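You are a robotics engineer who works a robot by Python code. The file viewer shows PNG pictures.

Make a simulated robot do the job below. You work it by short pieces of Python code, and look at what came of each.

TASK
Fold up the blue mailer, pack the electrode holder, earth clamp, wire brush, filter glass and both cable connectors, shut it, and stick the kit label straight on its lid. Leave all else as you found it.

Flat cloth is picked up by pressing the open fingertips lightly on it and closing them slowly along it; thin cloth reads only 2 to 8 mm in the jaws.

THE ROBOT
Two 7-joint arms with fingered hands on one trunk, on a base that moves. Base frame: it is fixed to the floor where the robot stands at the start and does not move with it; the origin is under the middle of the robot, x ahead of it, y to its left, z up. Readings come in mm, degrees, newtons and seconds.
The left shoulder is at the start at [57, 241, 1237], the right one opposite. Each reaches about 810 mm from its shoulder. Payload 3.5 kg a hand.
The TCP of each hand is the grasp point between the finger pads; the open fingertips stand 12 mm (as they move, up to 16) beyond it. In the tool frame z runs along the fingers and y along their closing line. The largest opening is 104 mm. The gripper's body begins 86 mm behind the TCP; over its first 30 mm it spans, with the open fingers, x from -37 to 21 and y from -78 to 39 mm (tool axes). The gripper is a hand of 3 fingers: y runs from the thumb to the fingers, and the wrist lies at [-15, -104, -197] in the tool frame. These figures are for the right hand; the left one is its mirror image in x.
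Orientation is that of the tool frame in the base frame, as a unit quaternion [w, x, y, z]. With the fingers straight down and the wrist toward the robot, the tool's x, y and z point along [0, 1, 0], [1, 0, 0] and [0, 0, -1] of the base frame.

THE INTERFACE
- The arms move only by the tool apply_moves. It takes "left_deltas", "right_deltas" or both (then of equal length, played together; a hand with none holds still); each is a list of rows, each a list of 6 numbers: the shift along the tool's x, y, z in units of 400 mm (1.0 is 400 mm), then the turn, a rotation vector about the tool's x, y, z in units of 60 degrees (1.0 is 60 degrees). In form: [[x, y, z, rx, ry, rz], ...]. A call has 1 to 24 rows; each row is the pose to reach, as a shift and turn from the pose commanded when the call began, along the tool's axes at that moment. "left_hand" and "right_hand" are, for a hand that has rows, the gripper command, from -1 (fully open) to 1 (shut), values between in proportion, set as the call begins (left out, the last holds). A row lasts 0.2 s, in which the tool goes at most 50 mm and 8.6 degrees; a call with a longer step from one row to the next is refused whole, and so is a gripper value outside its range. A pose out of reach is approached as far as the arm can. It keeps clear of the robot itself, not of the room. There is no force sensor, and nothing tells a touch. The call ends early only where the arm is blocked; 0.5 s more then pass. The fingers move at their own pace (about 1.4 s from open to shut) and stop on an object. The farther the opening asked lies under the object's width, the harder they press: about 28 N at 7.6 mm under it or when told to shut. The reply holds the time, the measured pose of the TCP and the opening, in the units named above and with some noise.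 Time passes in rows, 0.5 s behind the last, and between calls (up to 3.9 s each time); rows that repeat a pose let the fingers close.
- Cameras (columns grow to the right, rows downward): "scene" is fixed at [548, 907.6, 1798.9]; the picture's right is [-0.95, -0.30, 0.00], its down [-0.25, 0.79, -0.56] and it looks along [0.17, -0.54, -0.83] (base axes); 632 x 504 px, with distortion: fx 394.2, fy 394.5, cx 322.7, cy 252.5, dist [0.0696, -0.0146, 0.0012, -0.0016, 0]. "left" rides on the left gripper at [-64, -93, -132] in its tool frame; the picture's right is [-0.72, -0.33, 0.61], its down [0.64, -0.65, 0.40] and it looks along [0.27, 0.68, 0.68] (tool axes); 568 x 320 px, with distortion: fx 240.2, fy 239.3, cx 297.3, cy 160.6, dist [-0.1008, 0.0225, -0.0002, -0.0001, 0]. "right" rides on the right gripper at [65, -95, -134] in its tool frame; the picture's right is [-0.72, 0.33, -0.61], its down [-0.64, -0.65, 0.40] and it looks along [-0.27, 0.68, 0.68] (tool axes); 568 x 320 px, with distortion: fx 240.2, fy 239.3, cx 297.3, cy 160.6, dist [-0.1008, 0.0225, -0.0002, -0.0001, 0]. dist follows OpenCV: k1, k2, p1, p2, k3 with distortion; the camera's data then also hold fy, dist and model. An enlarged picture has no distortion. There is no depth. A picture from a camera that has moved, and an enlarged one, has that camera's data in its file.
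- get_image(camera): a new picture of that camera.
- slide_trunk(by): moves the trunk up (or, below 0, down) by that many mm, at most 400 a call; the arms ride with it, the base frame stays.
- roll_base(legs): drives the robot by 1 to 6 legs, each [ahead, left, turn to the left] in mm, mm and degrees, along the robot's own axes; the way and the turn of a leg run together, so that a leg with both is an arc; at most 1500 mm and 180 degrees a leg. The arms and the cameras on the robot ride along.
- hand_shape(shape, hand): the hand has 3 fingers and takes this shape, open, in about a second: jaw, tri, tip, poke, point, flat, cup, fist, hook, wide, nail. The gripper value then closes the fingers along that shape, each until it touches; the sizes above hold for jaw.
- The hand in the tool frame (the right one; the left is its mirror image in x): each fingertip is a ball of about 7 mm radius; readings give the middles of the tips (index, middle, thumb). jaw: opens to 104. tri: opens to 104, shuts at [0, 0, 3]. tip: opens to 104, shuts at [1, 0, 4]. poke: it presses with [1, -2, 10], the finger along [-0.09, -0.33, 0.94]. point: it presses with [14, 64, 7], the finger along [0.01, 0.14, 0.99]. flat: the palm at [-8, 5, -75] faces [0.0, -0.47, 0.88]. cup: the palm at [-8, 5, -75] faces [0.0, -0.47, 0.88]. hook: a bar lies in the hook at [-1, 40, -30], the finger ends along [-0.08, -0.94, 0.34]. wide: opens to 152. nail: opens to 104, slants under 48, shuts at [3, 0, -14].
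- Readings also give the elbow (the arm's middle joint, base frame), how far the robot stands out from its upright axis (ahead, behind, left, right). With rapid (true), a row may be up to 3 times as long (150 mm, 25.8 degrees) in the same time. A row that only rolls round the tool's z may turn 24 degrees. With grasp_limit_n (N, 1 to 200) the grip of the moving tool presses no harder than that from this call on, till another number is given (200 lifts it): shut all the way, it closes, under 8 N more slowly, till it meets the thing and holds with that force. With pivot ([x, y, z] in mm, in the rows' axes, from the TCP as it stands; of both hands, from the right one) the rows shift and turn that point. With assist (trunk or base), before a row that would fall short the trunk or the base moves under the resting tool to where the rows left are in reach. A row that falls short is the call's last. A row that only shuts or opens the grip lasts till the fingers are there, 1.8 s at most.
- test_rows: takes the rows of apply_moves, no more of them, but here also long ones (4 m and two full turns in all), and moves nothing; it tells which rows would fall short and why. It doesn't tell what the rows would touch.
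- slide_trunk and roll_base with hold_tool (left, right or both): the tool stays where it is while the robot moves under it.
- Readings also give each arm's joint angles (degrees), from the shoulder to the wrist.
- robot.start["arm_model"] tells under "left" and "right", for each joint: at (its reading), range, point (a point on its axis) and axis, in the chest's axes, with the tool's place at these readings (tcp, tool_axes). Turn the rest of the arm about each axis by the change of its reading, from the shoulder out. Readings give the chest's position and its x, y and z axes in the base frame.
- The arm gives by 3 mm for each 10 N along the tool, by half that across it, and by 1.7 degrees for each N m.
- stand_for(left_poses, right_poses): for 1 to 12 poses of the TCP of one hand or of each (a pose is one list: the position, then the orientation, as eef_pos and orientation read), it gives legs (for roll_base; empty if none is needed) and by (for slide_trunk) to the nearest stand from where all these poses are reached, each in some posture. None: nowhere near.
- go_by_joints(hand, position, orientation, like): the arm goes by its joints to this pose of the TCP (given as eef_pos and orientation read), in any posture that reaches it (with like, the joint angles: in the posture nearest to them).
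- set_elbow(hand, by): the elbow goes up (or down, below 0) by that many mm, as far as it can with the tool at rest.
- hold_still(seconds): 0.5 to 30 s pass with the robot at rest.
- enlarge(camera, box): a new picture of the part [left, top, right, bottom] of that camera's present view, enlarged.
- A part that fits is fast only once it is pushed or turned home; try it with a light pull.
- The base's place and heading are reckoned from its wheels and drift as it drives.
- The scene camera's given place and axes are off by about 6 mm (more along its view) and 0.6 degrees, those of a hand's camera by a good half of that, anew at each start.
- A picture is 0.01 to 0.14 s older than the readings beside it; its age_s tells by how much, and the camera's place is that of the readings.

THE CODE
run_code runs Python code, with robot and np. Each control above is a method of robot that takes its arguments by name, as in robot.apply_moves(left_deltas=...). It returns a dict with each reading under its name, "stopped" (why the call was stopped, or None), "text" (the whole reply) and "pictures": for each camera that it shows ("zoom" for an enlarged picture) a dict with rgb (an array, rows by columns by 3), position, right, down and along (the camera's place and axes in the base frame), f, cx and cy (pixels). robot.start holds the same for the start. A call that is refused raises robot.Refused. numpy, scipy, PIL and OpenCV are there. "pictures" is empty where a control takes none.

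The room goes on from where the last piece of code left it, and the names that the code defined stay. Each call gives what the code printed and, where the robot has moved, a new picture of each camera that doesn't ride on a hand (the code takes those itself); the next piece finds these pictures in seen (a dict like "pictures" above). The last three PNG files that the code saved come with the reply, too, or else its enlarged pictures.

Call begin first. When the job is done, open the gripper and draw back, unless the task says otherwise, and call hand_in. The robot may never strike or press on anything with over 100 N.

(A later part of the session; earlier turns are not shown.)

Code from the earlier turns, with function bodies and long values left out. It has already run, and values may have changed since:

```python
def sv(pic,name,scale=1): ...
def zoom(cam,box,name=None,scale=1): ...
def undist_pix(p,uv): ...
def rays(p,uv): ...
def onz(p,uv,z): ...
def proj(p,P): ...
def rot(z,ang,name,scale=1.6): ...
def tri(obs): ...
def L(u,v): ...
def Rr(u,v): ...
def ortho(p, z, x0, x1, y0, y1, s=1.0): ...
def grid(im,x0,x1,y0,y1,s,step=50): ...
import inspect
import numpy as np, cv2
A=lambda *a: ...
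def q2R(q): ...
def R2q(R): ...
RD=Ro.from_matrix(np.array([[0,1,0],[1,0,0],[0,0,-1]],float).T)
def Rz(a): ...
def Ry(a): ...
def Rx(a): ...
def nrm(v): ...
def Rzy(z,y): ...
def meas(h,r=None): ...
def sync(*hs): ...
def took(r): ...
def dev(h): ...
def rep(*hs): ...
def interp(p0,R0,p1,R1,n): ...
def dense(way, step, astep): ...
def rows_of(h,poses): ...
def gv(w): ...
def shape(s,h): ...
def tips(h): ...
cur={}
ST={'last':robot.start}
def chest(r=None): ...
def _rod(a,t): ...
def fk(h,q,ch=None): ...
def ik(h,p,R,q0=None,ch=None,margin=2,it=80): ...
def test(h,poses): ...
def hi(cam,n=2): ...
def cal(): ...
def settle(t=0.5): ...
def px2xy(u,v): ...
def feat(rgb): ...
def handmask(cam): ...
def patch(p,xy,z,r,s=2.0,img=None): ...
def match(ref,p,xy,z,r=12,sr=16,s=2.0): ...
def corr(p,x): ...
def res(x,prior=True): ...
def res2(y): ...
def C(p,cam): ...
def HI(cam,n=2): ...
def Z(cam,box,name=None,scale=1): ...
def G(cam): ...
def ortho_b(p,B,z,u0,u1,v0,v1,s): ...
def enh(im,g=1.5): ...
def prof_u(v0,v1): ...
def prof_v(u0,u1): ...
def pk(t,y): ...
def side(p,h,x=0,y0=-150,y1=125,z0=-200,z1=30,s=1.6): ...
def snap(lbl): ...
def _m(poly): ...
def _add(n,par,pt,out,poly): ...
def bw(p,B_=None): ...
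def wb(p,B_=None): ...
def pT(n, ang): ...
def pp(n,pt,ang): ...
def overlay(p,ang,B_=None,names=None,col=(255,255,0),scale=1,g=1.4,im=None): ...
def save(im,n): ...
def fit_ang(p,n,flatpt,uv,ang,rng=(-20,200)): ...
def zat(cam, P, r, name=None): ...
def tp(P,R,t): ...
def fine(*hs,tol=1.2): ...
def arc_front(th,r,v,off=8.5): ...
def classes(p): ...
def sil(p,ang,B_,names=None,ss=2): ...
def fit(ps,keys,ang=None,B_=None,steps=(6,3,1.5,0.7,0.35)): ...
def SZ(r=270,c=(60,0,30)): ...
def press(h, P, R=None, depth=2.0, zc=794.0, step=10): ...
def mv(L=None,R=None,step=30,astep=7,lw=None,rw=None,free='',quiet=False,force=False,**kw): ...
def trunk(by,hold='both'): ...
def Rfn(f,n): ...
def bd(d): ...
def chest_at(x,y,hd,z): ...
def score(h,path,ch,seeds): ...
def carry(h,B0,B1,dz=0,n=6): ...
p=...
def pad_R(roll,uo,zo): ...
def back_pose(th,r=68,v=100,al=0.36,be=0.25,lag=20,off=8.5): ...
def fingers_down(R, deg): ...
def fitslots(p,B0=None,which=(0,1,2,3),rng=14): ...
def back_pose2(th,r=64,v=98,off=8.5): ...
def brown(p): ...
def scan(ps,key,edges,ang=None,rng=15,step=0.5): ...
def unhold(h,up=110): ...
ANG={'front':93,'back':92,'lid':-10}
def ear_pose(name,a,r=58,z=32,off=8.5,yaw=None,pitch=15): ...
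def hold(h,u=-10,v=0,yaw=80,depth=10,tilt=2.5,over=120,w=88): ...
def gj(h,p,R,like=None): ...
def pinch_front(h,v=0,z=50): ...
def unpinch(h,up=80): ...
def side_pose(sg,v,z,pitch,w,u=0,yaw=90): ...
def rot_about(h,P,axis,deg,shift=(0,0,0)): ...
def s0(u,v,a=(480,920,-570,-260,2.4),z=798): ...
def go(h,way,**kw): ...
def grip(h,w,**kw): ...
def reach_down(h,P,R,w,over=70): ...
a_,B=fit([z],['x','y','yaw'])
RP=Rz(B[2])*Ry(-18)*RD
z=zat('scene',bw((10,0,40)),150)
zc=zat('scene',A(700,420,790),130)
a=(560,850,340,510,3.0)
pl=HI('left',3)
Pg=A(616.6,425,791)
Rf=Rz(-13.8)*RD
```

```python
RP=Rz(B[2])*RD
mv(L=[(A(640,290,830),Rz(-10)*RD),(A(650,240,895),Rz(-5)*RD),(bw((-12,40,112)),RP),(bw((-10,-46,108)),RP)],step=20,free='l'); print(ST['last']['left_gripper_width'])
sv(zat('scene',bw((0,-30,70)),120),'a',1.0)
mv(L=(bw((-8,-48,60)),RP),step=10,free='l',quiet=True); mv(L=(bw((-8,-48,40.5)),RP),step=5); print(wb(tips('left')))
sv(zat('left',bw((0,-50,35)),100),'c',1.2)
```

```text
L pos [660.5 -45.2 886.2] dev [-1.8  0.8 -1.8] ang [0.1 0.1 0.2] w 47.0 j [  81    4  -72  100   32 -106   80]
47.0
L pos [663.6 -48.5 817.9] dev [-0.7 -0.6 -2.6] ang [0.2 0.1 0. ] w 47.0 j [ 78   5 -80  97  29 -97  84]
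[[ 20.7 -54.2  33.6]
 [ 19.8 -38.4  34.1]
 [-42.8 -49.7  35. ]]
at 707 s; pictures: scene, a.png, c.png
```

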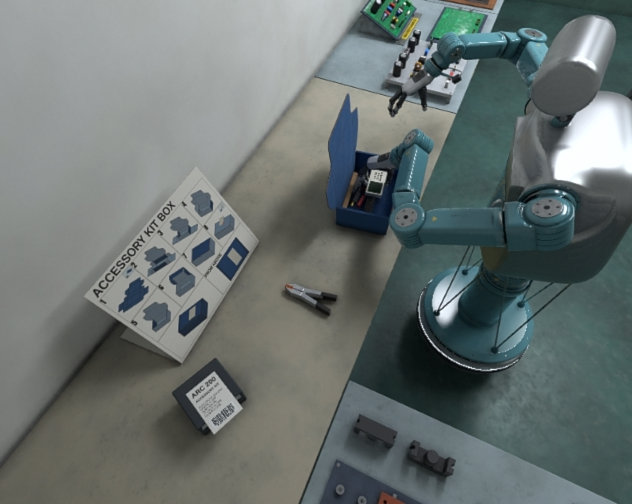

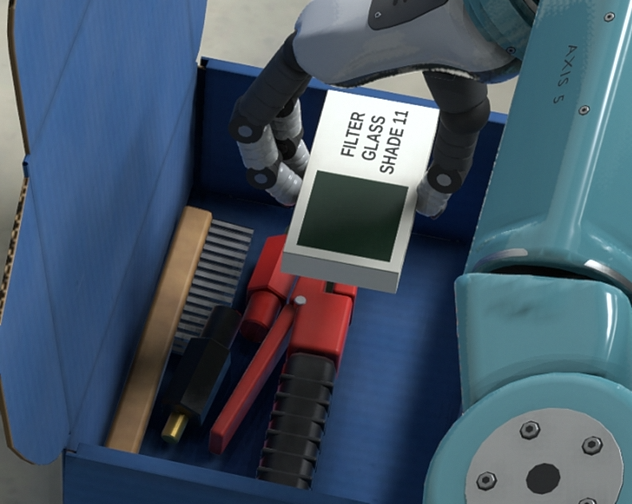

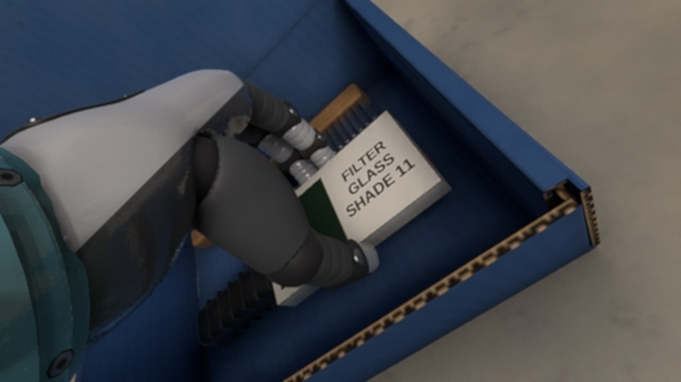

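```python
print(B, ANG)
print(meas('l') if 'meas' in globals() else None)
import inspect
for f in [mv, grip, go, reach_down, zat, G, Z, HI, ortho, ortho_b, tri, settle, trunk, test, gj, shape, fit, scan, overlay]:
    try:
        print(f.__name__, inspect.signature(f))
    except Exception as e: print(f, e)
p=zat('scene',bw(A(0,0,30)) if False else np.array([665,0,810.]),220)
sv(p,'a',1)
pl=G('left'); sv(pl,'b',2)
```

```text
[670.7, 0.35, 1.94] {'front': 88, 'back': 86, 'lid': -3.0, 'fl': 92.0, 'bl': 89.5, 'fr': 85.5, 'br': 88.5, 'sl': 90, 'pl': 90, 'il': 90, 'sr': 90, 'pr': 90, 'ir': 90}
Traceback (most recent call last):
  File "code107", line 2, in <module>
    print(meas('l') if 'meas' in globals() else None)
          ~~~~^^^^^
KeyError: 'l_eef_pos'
at 707 s; pictures: none, as the robot has not moved
```

```python
import inspect
rep('left','right')
print(cur)
print(tips('left'))
print(ST['last']['text'])
p=zat('scene',np.array([665,0,810.]),220)
sv(p,'a',1)
pl=G('left'); sv(pl,'b',2)
pr=G('right'); sv(pr,'c',2)
```

```text
L pos [663.6 -48.5 817.9] dev [-0.7 -0.6 -2.6] ang [0.2 0.1 0. ] w 47.0 j [ 78   5 -80  97  29 -97  84]
R pos [ 622.  -321.1  916.1] dev [ 0.  -0.1 -0.2] ang [-0.  -0.  -0.1] w 101.6 j [ 57  80 -38 122  82 -63   9]
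{'left': (array([664.3, -47.9, 820.5]), Rotation.from_matrix(array([[-0.,  1., -0.],
                            [ 1.,  0.,  0.],
                            [ 0., -0., -1.]]))), 'right': (array([ 622. , -321. ,  916.3]), Rotation.from_matrix(array([[-0.5,  0.9, -0. ],
                            [ 0.9,  0.5, -0. ],
                            [ 0. , -0. , -1. ]])))}
[[693.3 -53.1 813.6]
 [691.8 -37.3 814.1]
 [629.7 -50.7 815. ]]
time: 707.1
left_eef_pos: [663.6, -48.5, 817.9]
left_orientation: [-0.002, 0.695, 0.719, 0.001]
left_gripper_width: 47.0
left_shape: jaw
left_fingertips: [[-5.6, 29.5, 4.2], [10.2, 28.6, 3.8], [-1.1, -34.0, 2.9]]
left_joint angles: [78.0, 5.1, -80.4, 96.6, 28.9, -97.4, 84.1]
left_elbow: [521.3, 238.9, 982.3]
right_eef_pos: [622.0, -321.1, 916.1]
right_orientation: [-0.001, 0.5, 0.866, -0.001]
right_gripper_width: 101.6
right_shape: jaw
right_fingertips: [[6.3, 57.8, 2.1], [-11.0, 59.2, 3.6], [0.0, -59.8, 2.1]]
right_joint angles: [56.9, 79.9, -38.4, 122.2, 81.6, -62.7, 9.3]
right_elbow: [306.5, -535.9, 1070.5]
left joints allow a turn about the tool's z of: [150.0, -80.0]
trunk travel left (down, up): [-203.0, 551.0]
robot x, y, heading: [144.5, -1.2, -0.1]
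stands out: [583.0, 240.0, 304.0, 604.0]
chest position: [223.5, 0.2, 1109.7]
chest axes: [[0.9759, -0.0038, -0.2181], [0.0038, 1.0, 0.0], [0.2181, -0.0008, 0.9759]]
at 707 s; pictures: a.png, b.png, c.png
```

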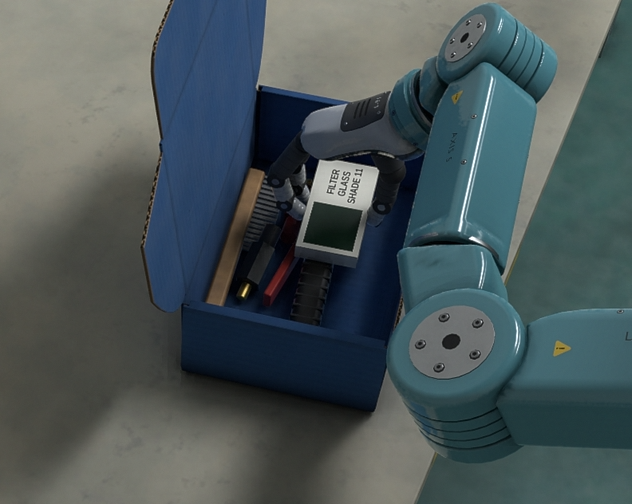

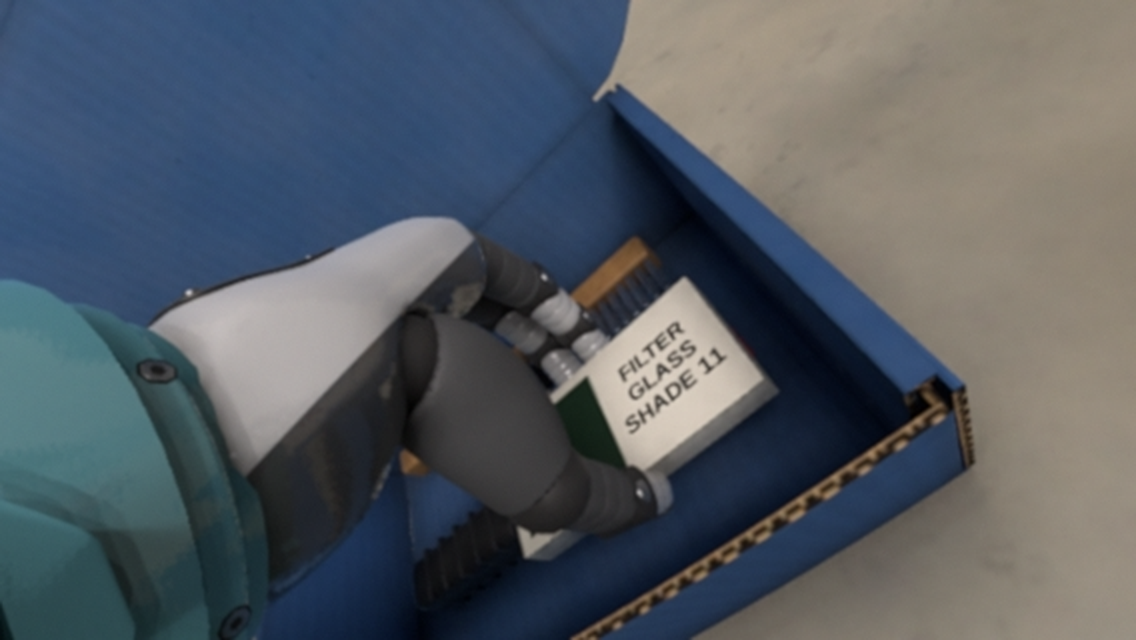

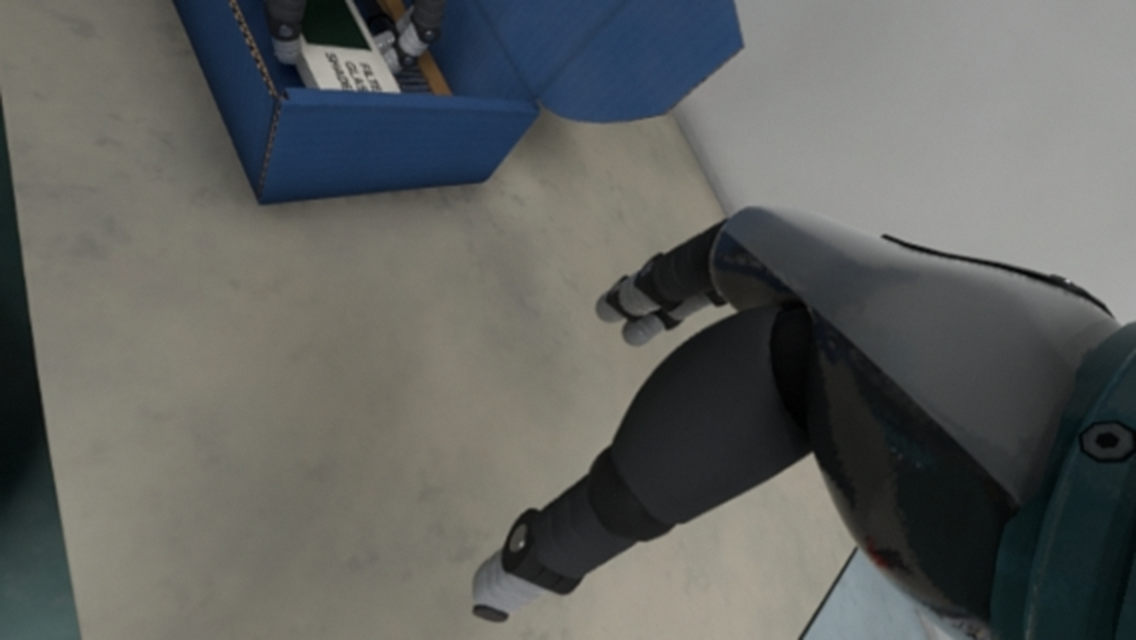

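```python
p,R=cur['left']
go('left',(p+bd([6,0,0]),R),step=3)
p,R=cur['left']
go('left',(p+A(0,0,-3),R),step=2)
print(tips('left'))
sv(G('left'),'a',2)
grip('left',60,grasp_limit_n=200)
settle(0.5)
print(tips('left'))
sv(G('left'),'b',2)
sv(zat('scene',np.array([665,0,810.]),180),'c',1)
```

```text
L pos [669.1 -47.9 818.3] dev [-1.2 -0.2 -2.2] ang [0.1 0.1 0. ] w 47.1 j [ 78   5 -80  96  29 -96  83]
L pos [669.2 -47.9 817.8] dev [-1.1 -0.2  0.3] ang [0.2 0.  0. ] w 47.1 j [ 78   5 -80  96  29 -96  83]
[[698.9 -52.5 813.6]
 [697.4 -36.7 814. ]
 [633.6 -50.8 814.4]]
L pos [668.7 -49.2 815.8] dev [-1.6 -1.5 -1.7] ang [0.2 0.1 0. ] w 60.2 j [ 78   5 -80  95  29 -96  83]
[[705.7 -53.6 812.6]
 [705.2 -37.  811.7]
 [630.1 -50.7 812.9]]
at 710 s; pictures: scene, a.png, b.png, c.png
```

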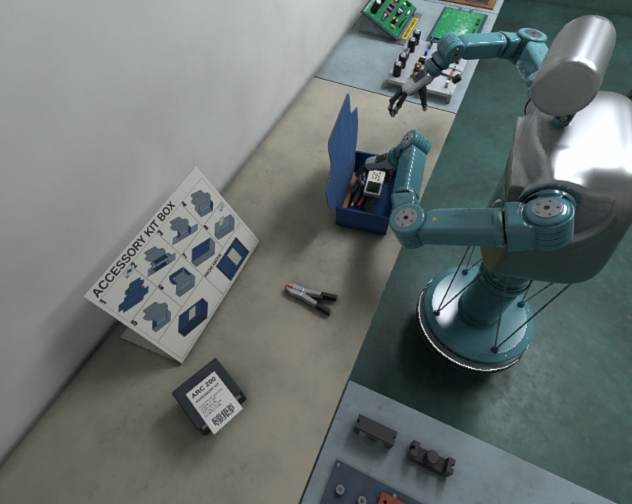

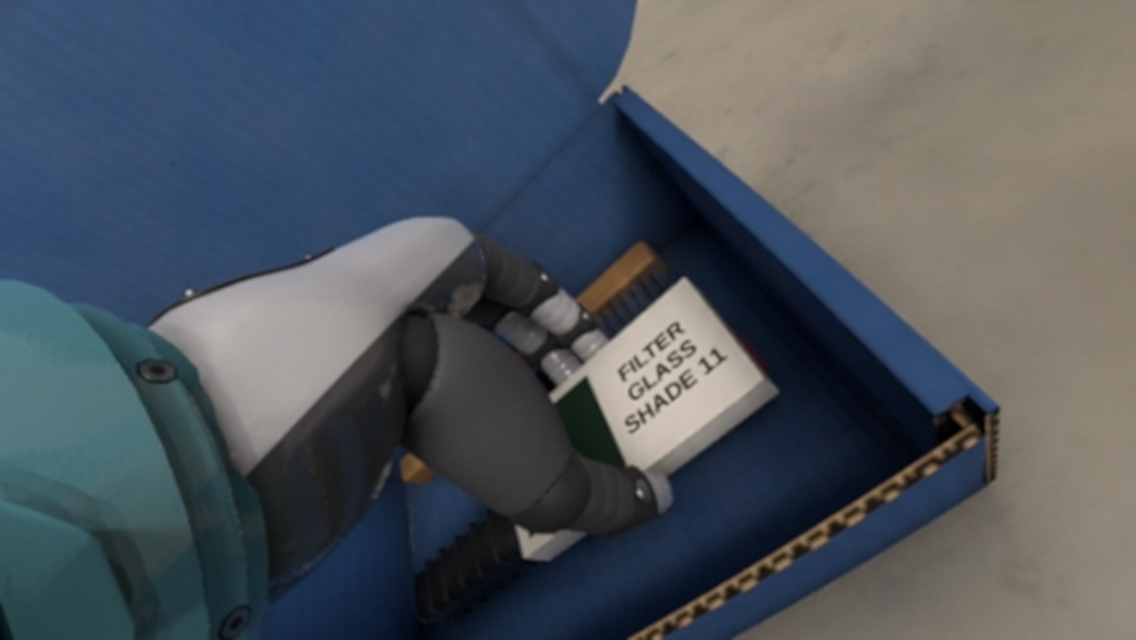

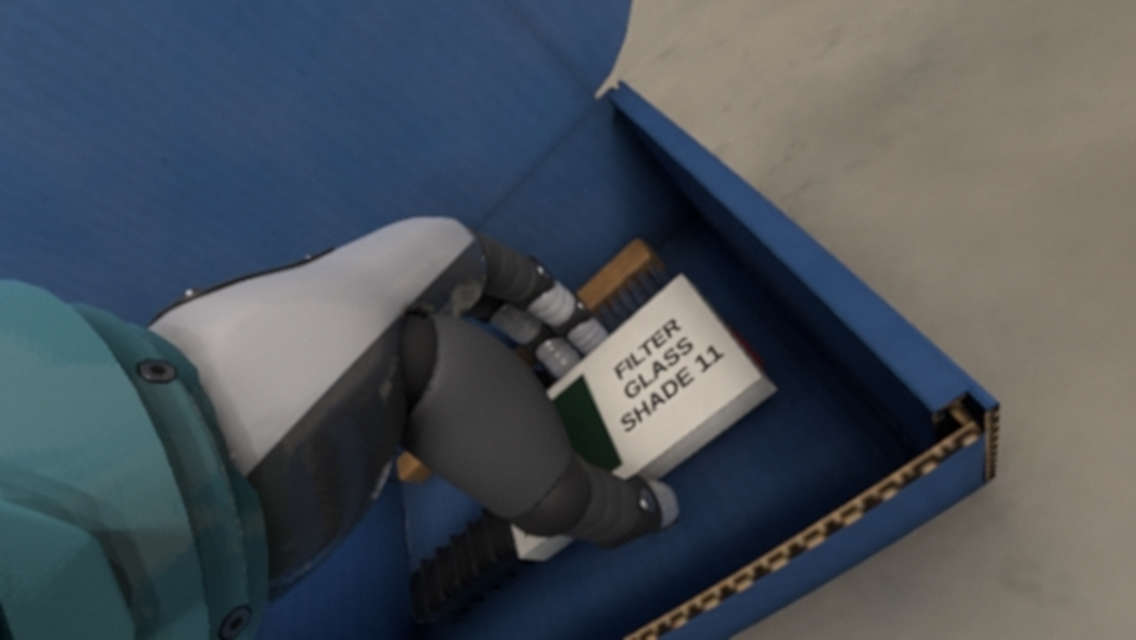

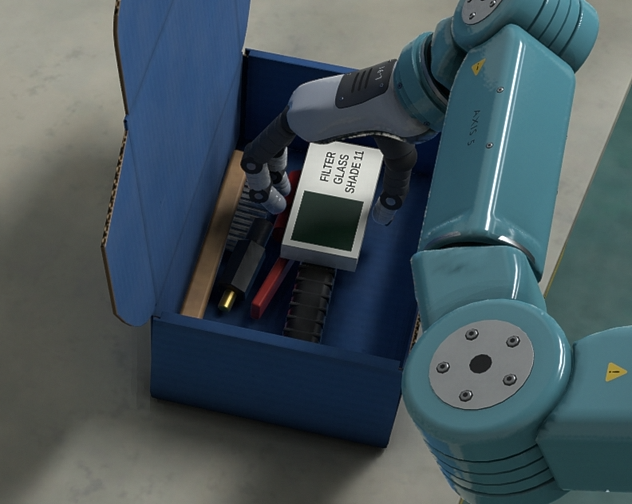

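```python
sync('left')
p,R=cur['left']
go('left',(p+A(0,0,25),R),step=8,quiet=True)
go('left',(p+A(-10,0,112),R),step=20)
sv(G('left'),'a',2)
print(test('left',[(A(630,100,930),Rz(-10)*RD),(A(620,220,930),Rz(-10)*RD),(A(680,340,925),Rz(30)*RD),(A(757,415.7,900),Rz(84)*RD)]))
```

```text
L pos [658.3 -47.4 929.4] dev [-0.4  1.8  1.4] ang [0. 0. 0.] w 60.1 j [  96    5  -79  100   48 -103   88]
every row is in reach
left fingertips at the last pose, as now bent (base frame): [[765.0, 453.0, 897.0], [748.0, 454.0, 897.0], [751.0, 378.0, 898.0]]
at 713 s; pictures: scene, a.png
```

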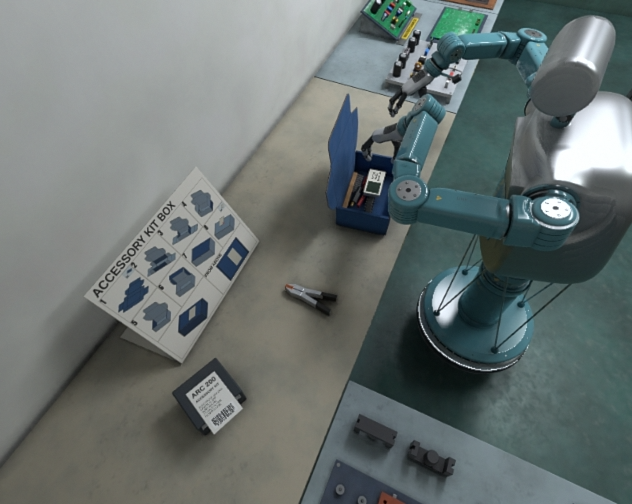

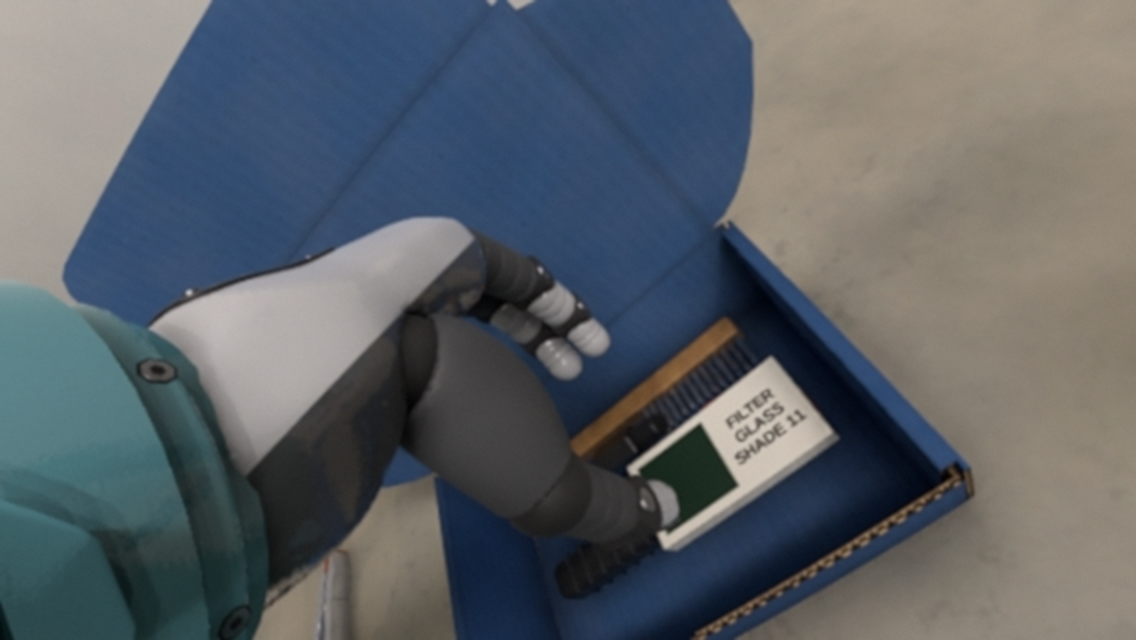

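```python
go('left',[(A(630,100,930),Rz(-10)*RD),(A(620,220,930),Rz(-10)*RD),(A(680,340,925),Rz(30)*RD),(A(757,415.7,880),Rz(84)*RD)],lw=55)
pl=G('left'); sv(pl,'a',2)
ps=zat('scene',A(750,416,790),140)
o=ortho(ps,795,640,860,330,500,3); save(grid(o,640,860,330,500,3,step=20),'b')
o=ortho(pl,795,640,860,330,500,3); save(grid(o,640,860,330,500,3,step=20),'c')
```

```text
L pos [754.1 417.7 880.5] dev [-2.9  2.   0.5] ang [-0.1 -0.3  0.3] w 54.3 j [  91   45  -75   77   45 -108  108]
at 719 s; pictures: scene, a.png, b.png, c.png
```

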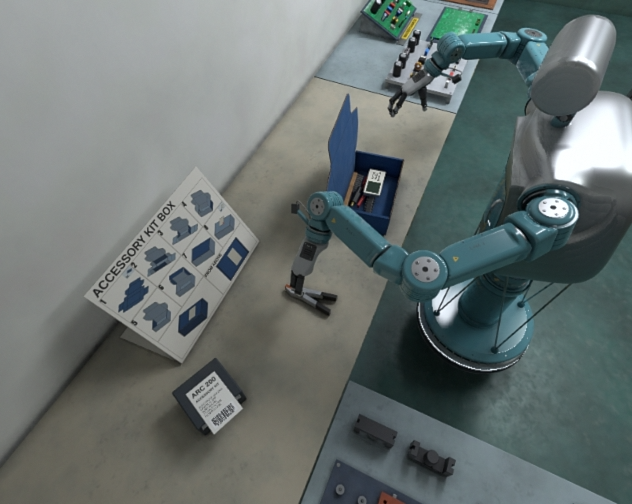

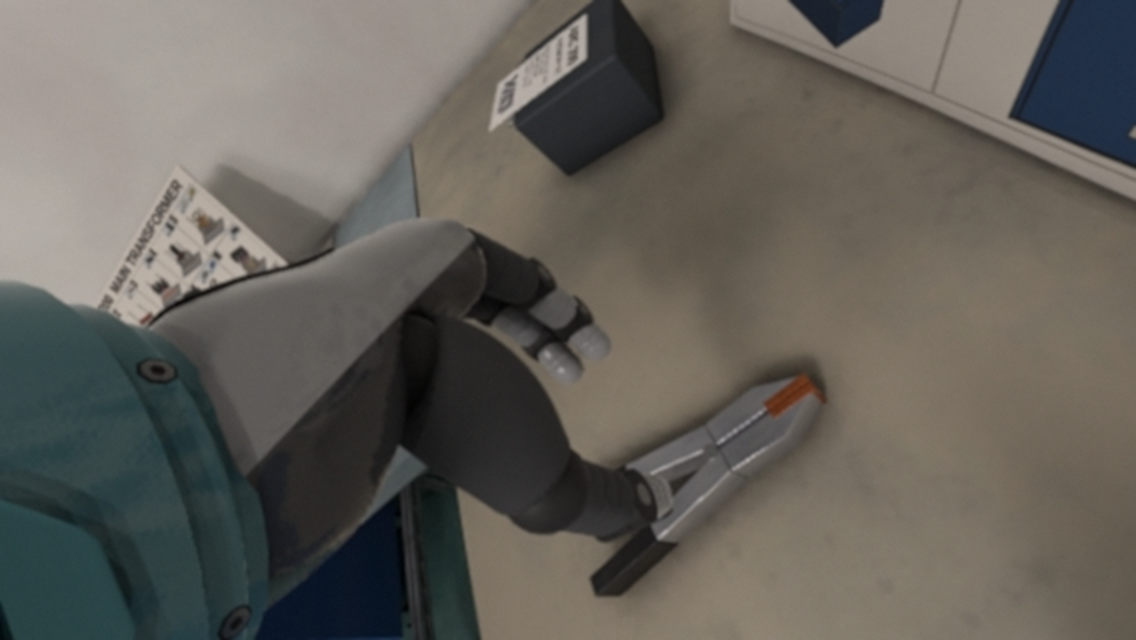

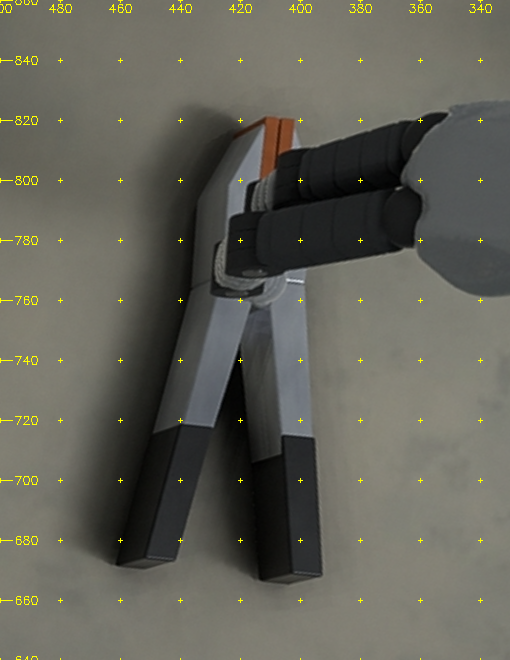

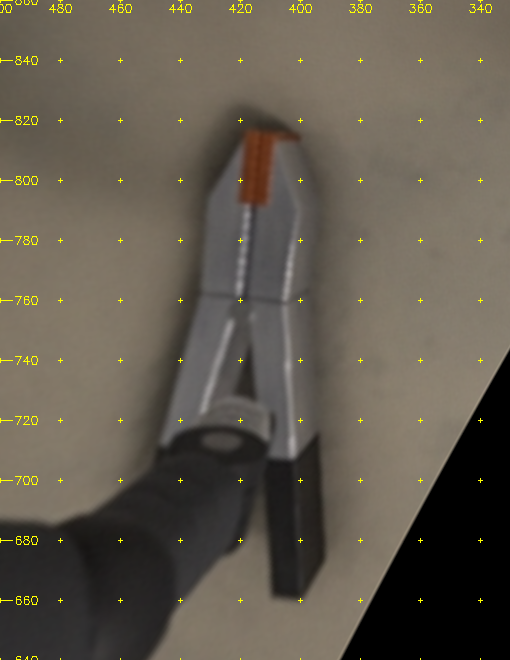

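```python
Rc=Rz(84)*RD
sync('left')
go('left',(A(756,417,820),Rc),step=15,quiet=True); sync('left')
go('left',(A(756,417,795),Rc),step=8)
print(tips('left'))
sv(G('left'),'a',2)
grip('left',0,grasp_limit_n=22)
settle(0.6)
rep('left'); print(tips('left'))
sync('left'); p,R=cur['left']
go('left',(p+A(0,0,30),Rc),step=8)
sv(G('left'),'b',2)
sv(zat('scene',A(750,416,810),140),'c')
```

```text
L pos [756.1 418.5 795.7] dev [0.1 1.5 0.7] ang [-0.2  0.4  0. ] w 54.3 j [ 84  43 -79  72  44 -98 112]
[[765.5 451.5 791.4]
 [748.7 452.9 792.1]
 [753.  384.6 792.7]]
L pos [755.8 418.5 795.3] dev [-0.2  1.5  0.3] ang [-0.2  0.4  0. ] w 25.5 j [ 84  43 -79  72  44 -98 112]
L pos [755.6 418.7 795.2] dev [-0.4  1.7  0.2] ang [-0.2  0.4  0. ] w 24.2 j [ 84  43 -79  72  44 -98 112]
[[762.7 433.7 791.2]
 [746.1 439.  791. ]
 [753.6 396.5 792.6]]
L pos [754.  417.3 824.4] dev [-1.6 -1.4 -0.8] ang [-0.2  0.4  0. ] w 23.1 j [  86   44  -77   74   44 -102  111]
at 725 s; pictures: scene, a.png, b.png, c.png
```

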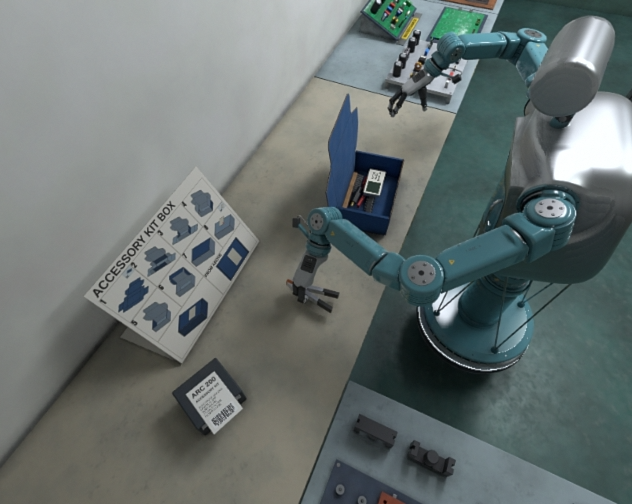

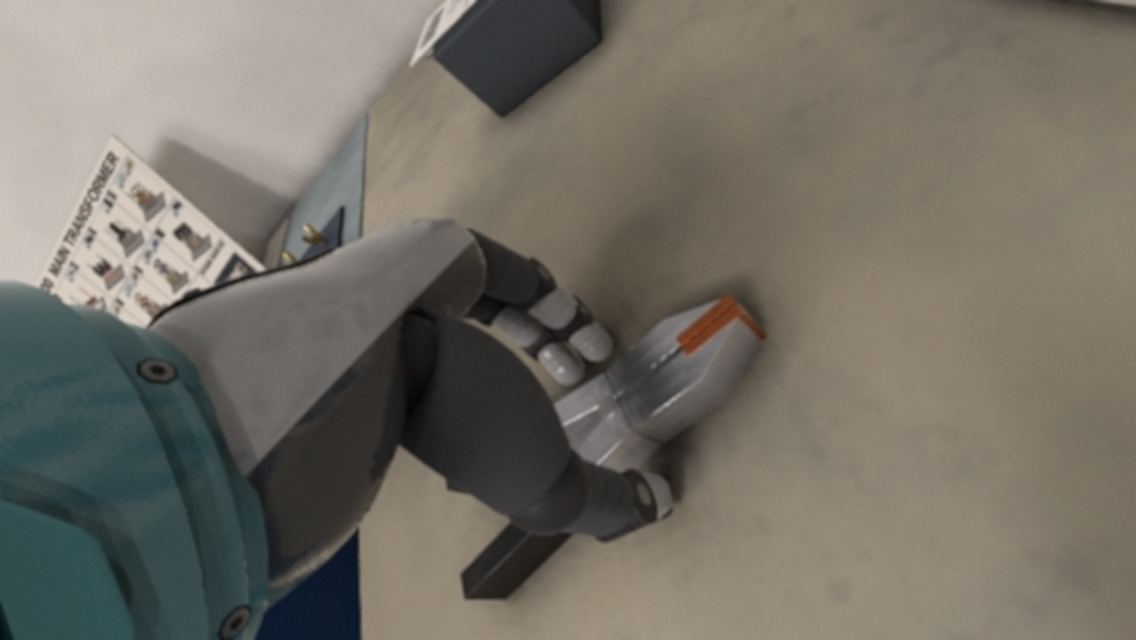

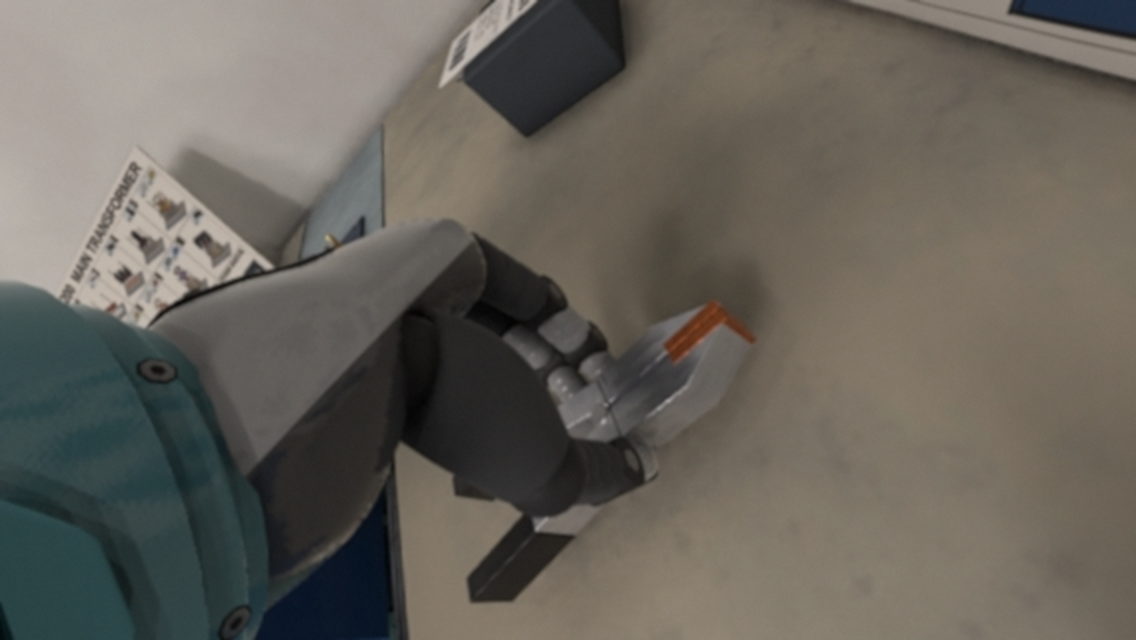

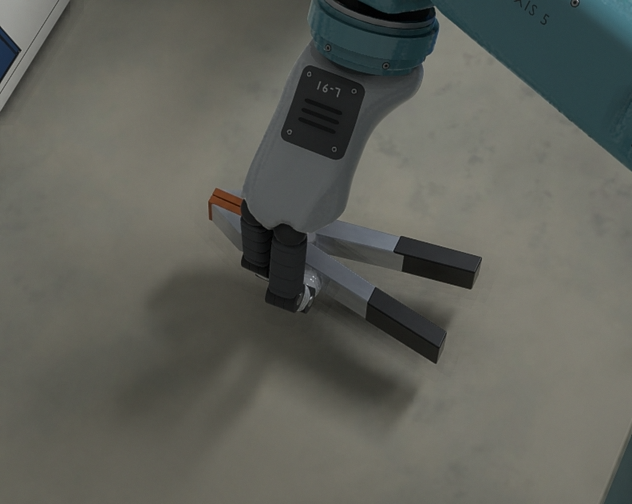

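```python
settle(0.6); rep('left')
Rb=Rz(B[2])*RD
Pc=bw(A(20,14,140))
print(Pc)
way=[(A(745,410,900),Rc),(A(690,340,925),Rz(40)*RD),(A(640,230,930),Rz(0)*RD),(A(650,100,930),Rb),(Pc+A(-15,0,0),Rb)]
print(test('left',way))
go('left',way,step=22,astep=5)
pl=G('left'); sv(pl,'a',2)
ps=zat('scene',A(670,0,830),200); sv(ps,'b')
```

```text
L pos [754.3 417.2 824.7] dev [-1.3 -1.5 -0.5] ang [-0.1  0.  -0.2] w 23.0 j [  86   44  -77   75   44 -102  111]
[690.2  15.  920. ]
every row is in reach
left fingertips at the last pose, as now bent (base frame): [[689.0, 9.0, 918.0], [691.0, 26.0, 917.0], [651.0, 13.0, 918.0]]
L pos [671.5  13.3 919.6] dev [-3.7 -1.7 -0.4] ang [-0.1  0.1 -0.3] w 22.0 j [ 96  17 -80 108  48 -99  86]
at 733 s; pictures: scene, a.png, b.png
```

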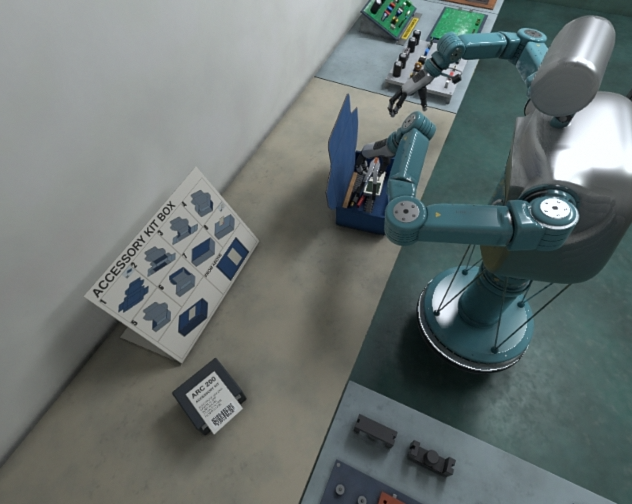

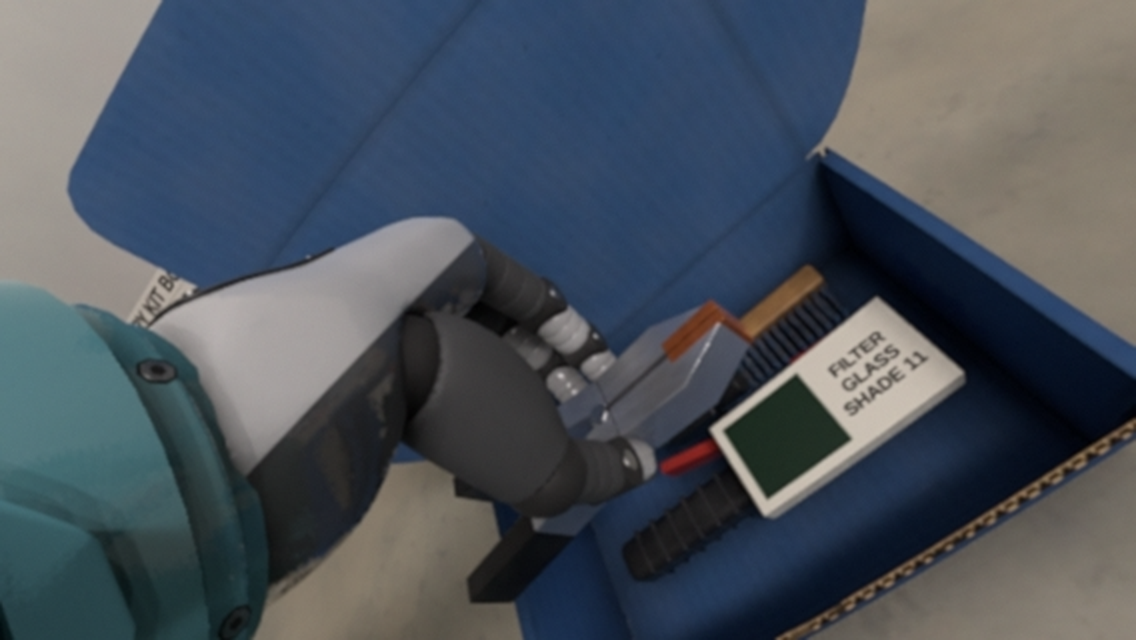

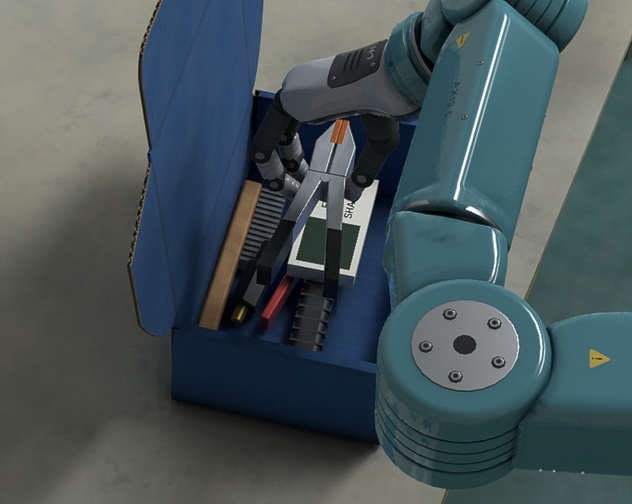

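```python
sync('left')
go('left',[(bw(A(25,14,100)),Rb),(bw(A(33,14,66)),Rb)],step=12)
sync('left')
go('left',(bw(A(34,14,53)),Rb),step=4)
print(wb(meas('left')[0]), [wb(t) for t in tips('left')])
pl=G('left'); sv(pl,'a',2)
ps=zat('scene',A(680,20,820),150); sv(ps,'b')
```

```text
L pos [705.7  17.5 847.1] dev [2.5 2.  1.1] ang [ 0.  -0.2  0. ] w 21.7 j [ 89  17 -85 100  40 -89  83]
L pos [703.3  15.7 835.5] dev [-0.9  0.2  2.5] ang [-0.1 -0.2  0.2] w 22.2 j [ 88  17 -86  99  39 -88  84]
[33.1 14.2 55.5] [array([48.9,  8.3, 51.2]), array([52. , 25. , 52.8]), array([11.1, 15.4, 52.7])]
at 736 s; pictures: scene, a.png, b.png
```

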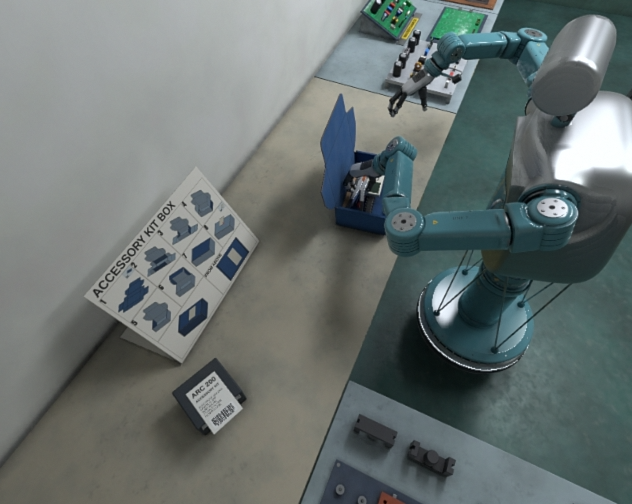

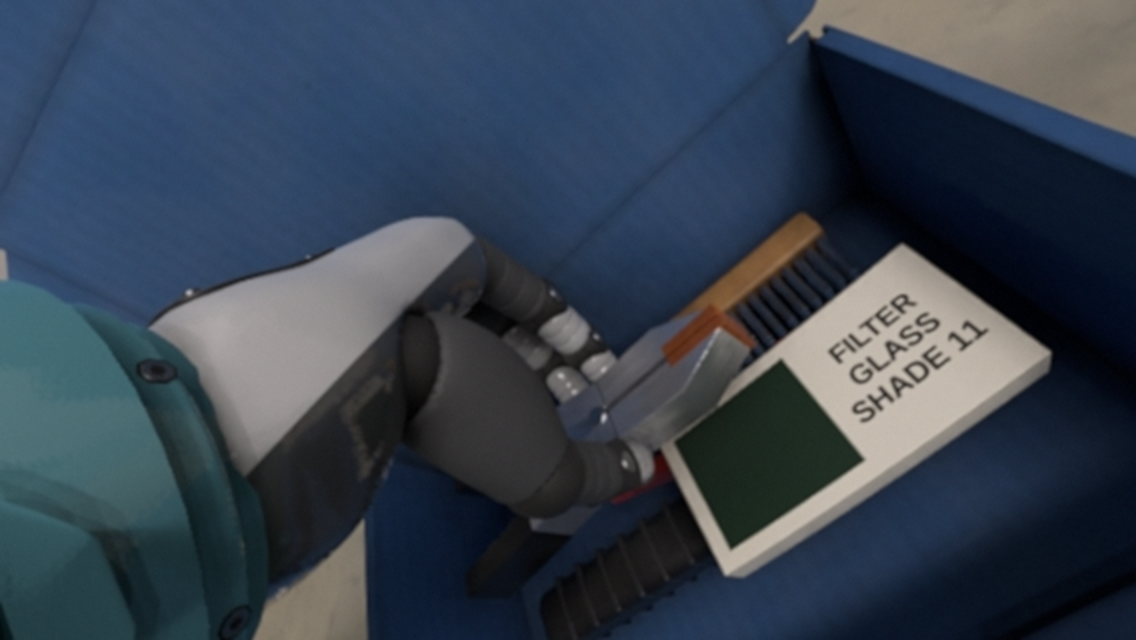

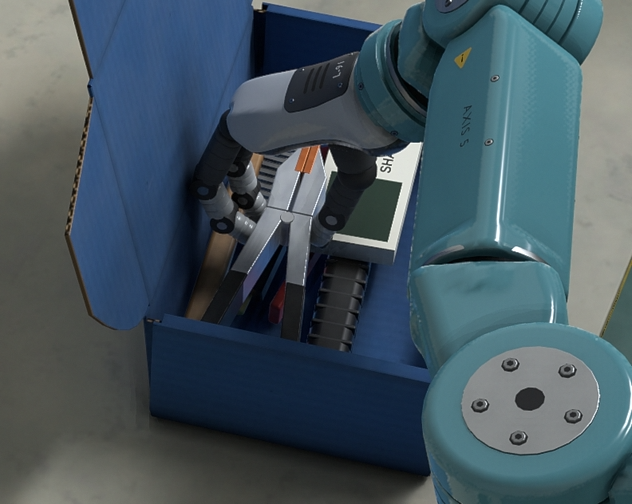

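```python
go('left',(bw(A(32,15,47)),Rb),step=3)
print(wb(meas('left')[0]), [wb(t) for t in tips('left')])
sv(G('left'),'a',2)
grip('left',36,grasp_limit_n=200)
settle(0.5)
print(wb(meas('left')[0]), [wb(t) for t in tips('left')])
sv(G('left'),'b',2)
ps=zat('scene',A(680,20,820),150); sv(ps,'c')
```

```text
L pos [701.1  16.4 833.3] dev [-1.1 -0.   6.3] ang [-0.3 -0.5  0.2] w 22.6 j [ 88  17 -87 100  39 -87  85]
[30.9 15.  53.3] [array([46.8,  9. , 49.1]), array([50.3, 25.5, 49.2]), array([ 9.7, 15.6, 50.4])]
L pos [699.6  15.9 828.7] dev [-2.6 -0.5  1.7] ang [-0.  0.  0.] w 38.1 j [ 88  17 -87 100  39 -87  85]
[30.9 14.3 47.1] [array([55.7,  8.6, 42.5]), array([59. , 25.4, 41.5]), array([ 3.9, 13.8, 43.8])]
at 740 s; pictures: scene, a.png, b.png, c.png
```

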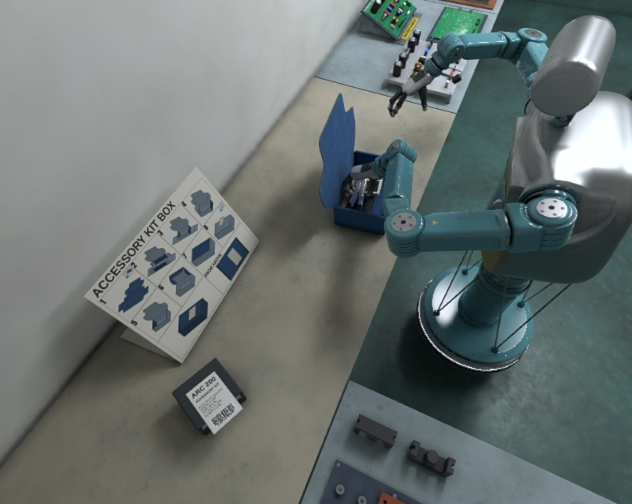

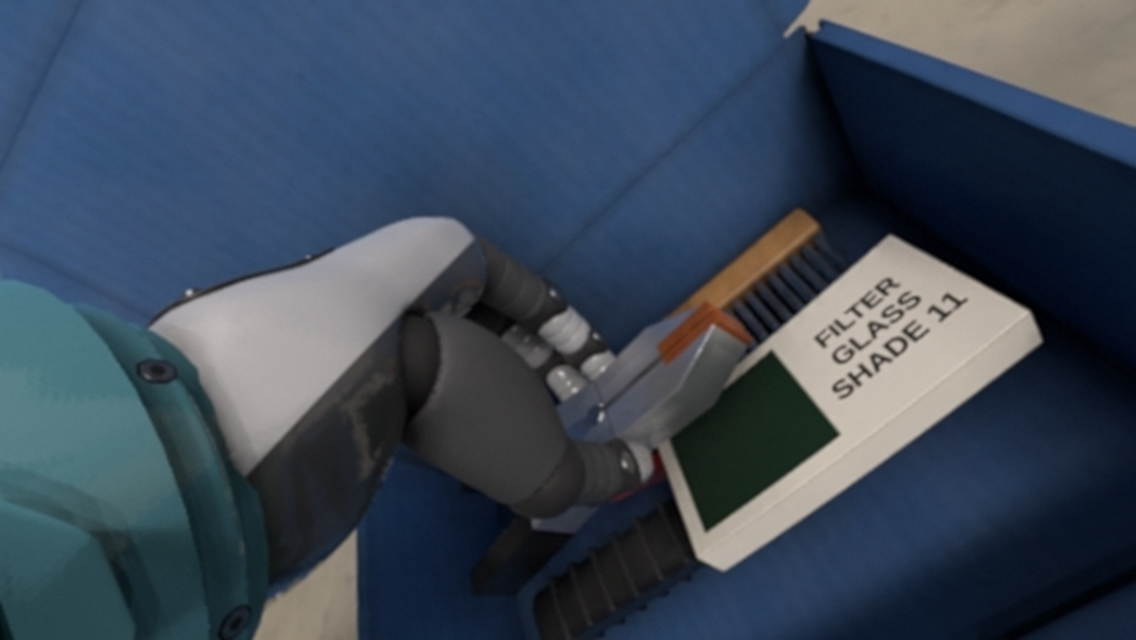

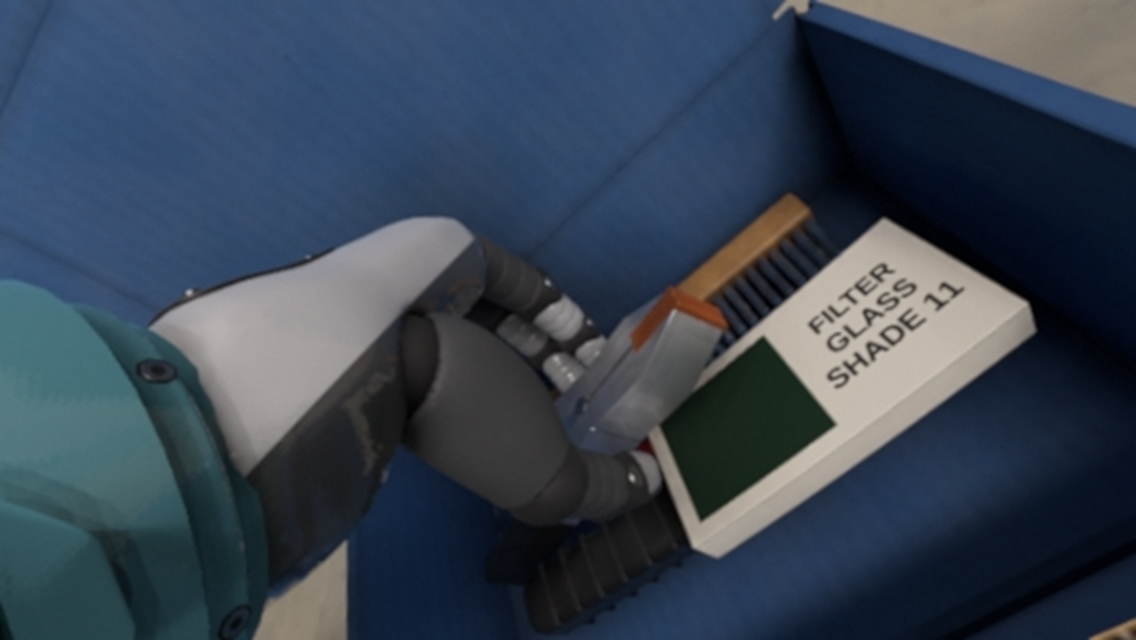

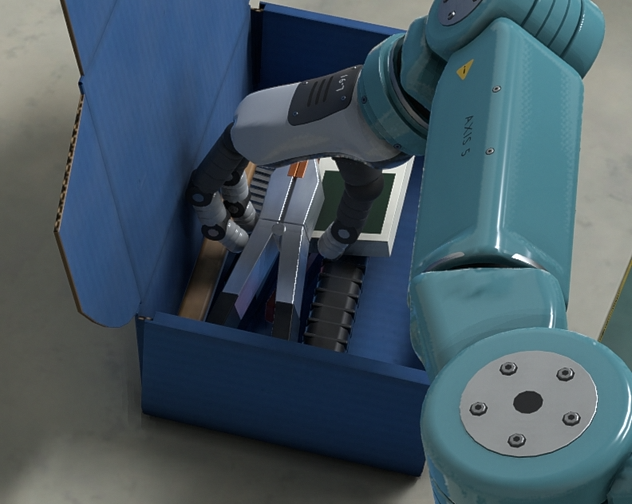

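```python
sync('left')
p,R=cur['left']
go('left',(p+A(0,0,15),R),step=5,quiet=True)
go('left',(p+A(-4,0,40),R),step=8,quiet=True)
go('left',(p+A(-35,0,100),R),step=20)
pl=G('left'); sv(pl,'a',2)
go('left',[(A(630,120,935),Rz(-10)*RD),(A(600,250,935),Rz(-40)*RD)],lw=80)
pl2=G('left'); sv(pl2,'c',2)
ps=zat('scene',A(680,0,830),170); sv(ps,'b')
```

```text
L pos [667.   16.3 926.2] dev [ 0.9  0.6 -0.9] ang [ 0.1 -0.1  0. ] w 36.7 j [  96   18  -79  110   49 -100   86]
L pos [599.9 249.6 938. ] dev [-0.1 -0.4  3. ] ang [-0.1 -0.3 -0.1] w 81.2 j [ 87  77 -67 130  85 -62  13]
at 746 s; pictures: scene, a.png, c.png, b.png
```

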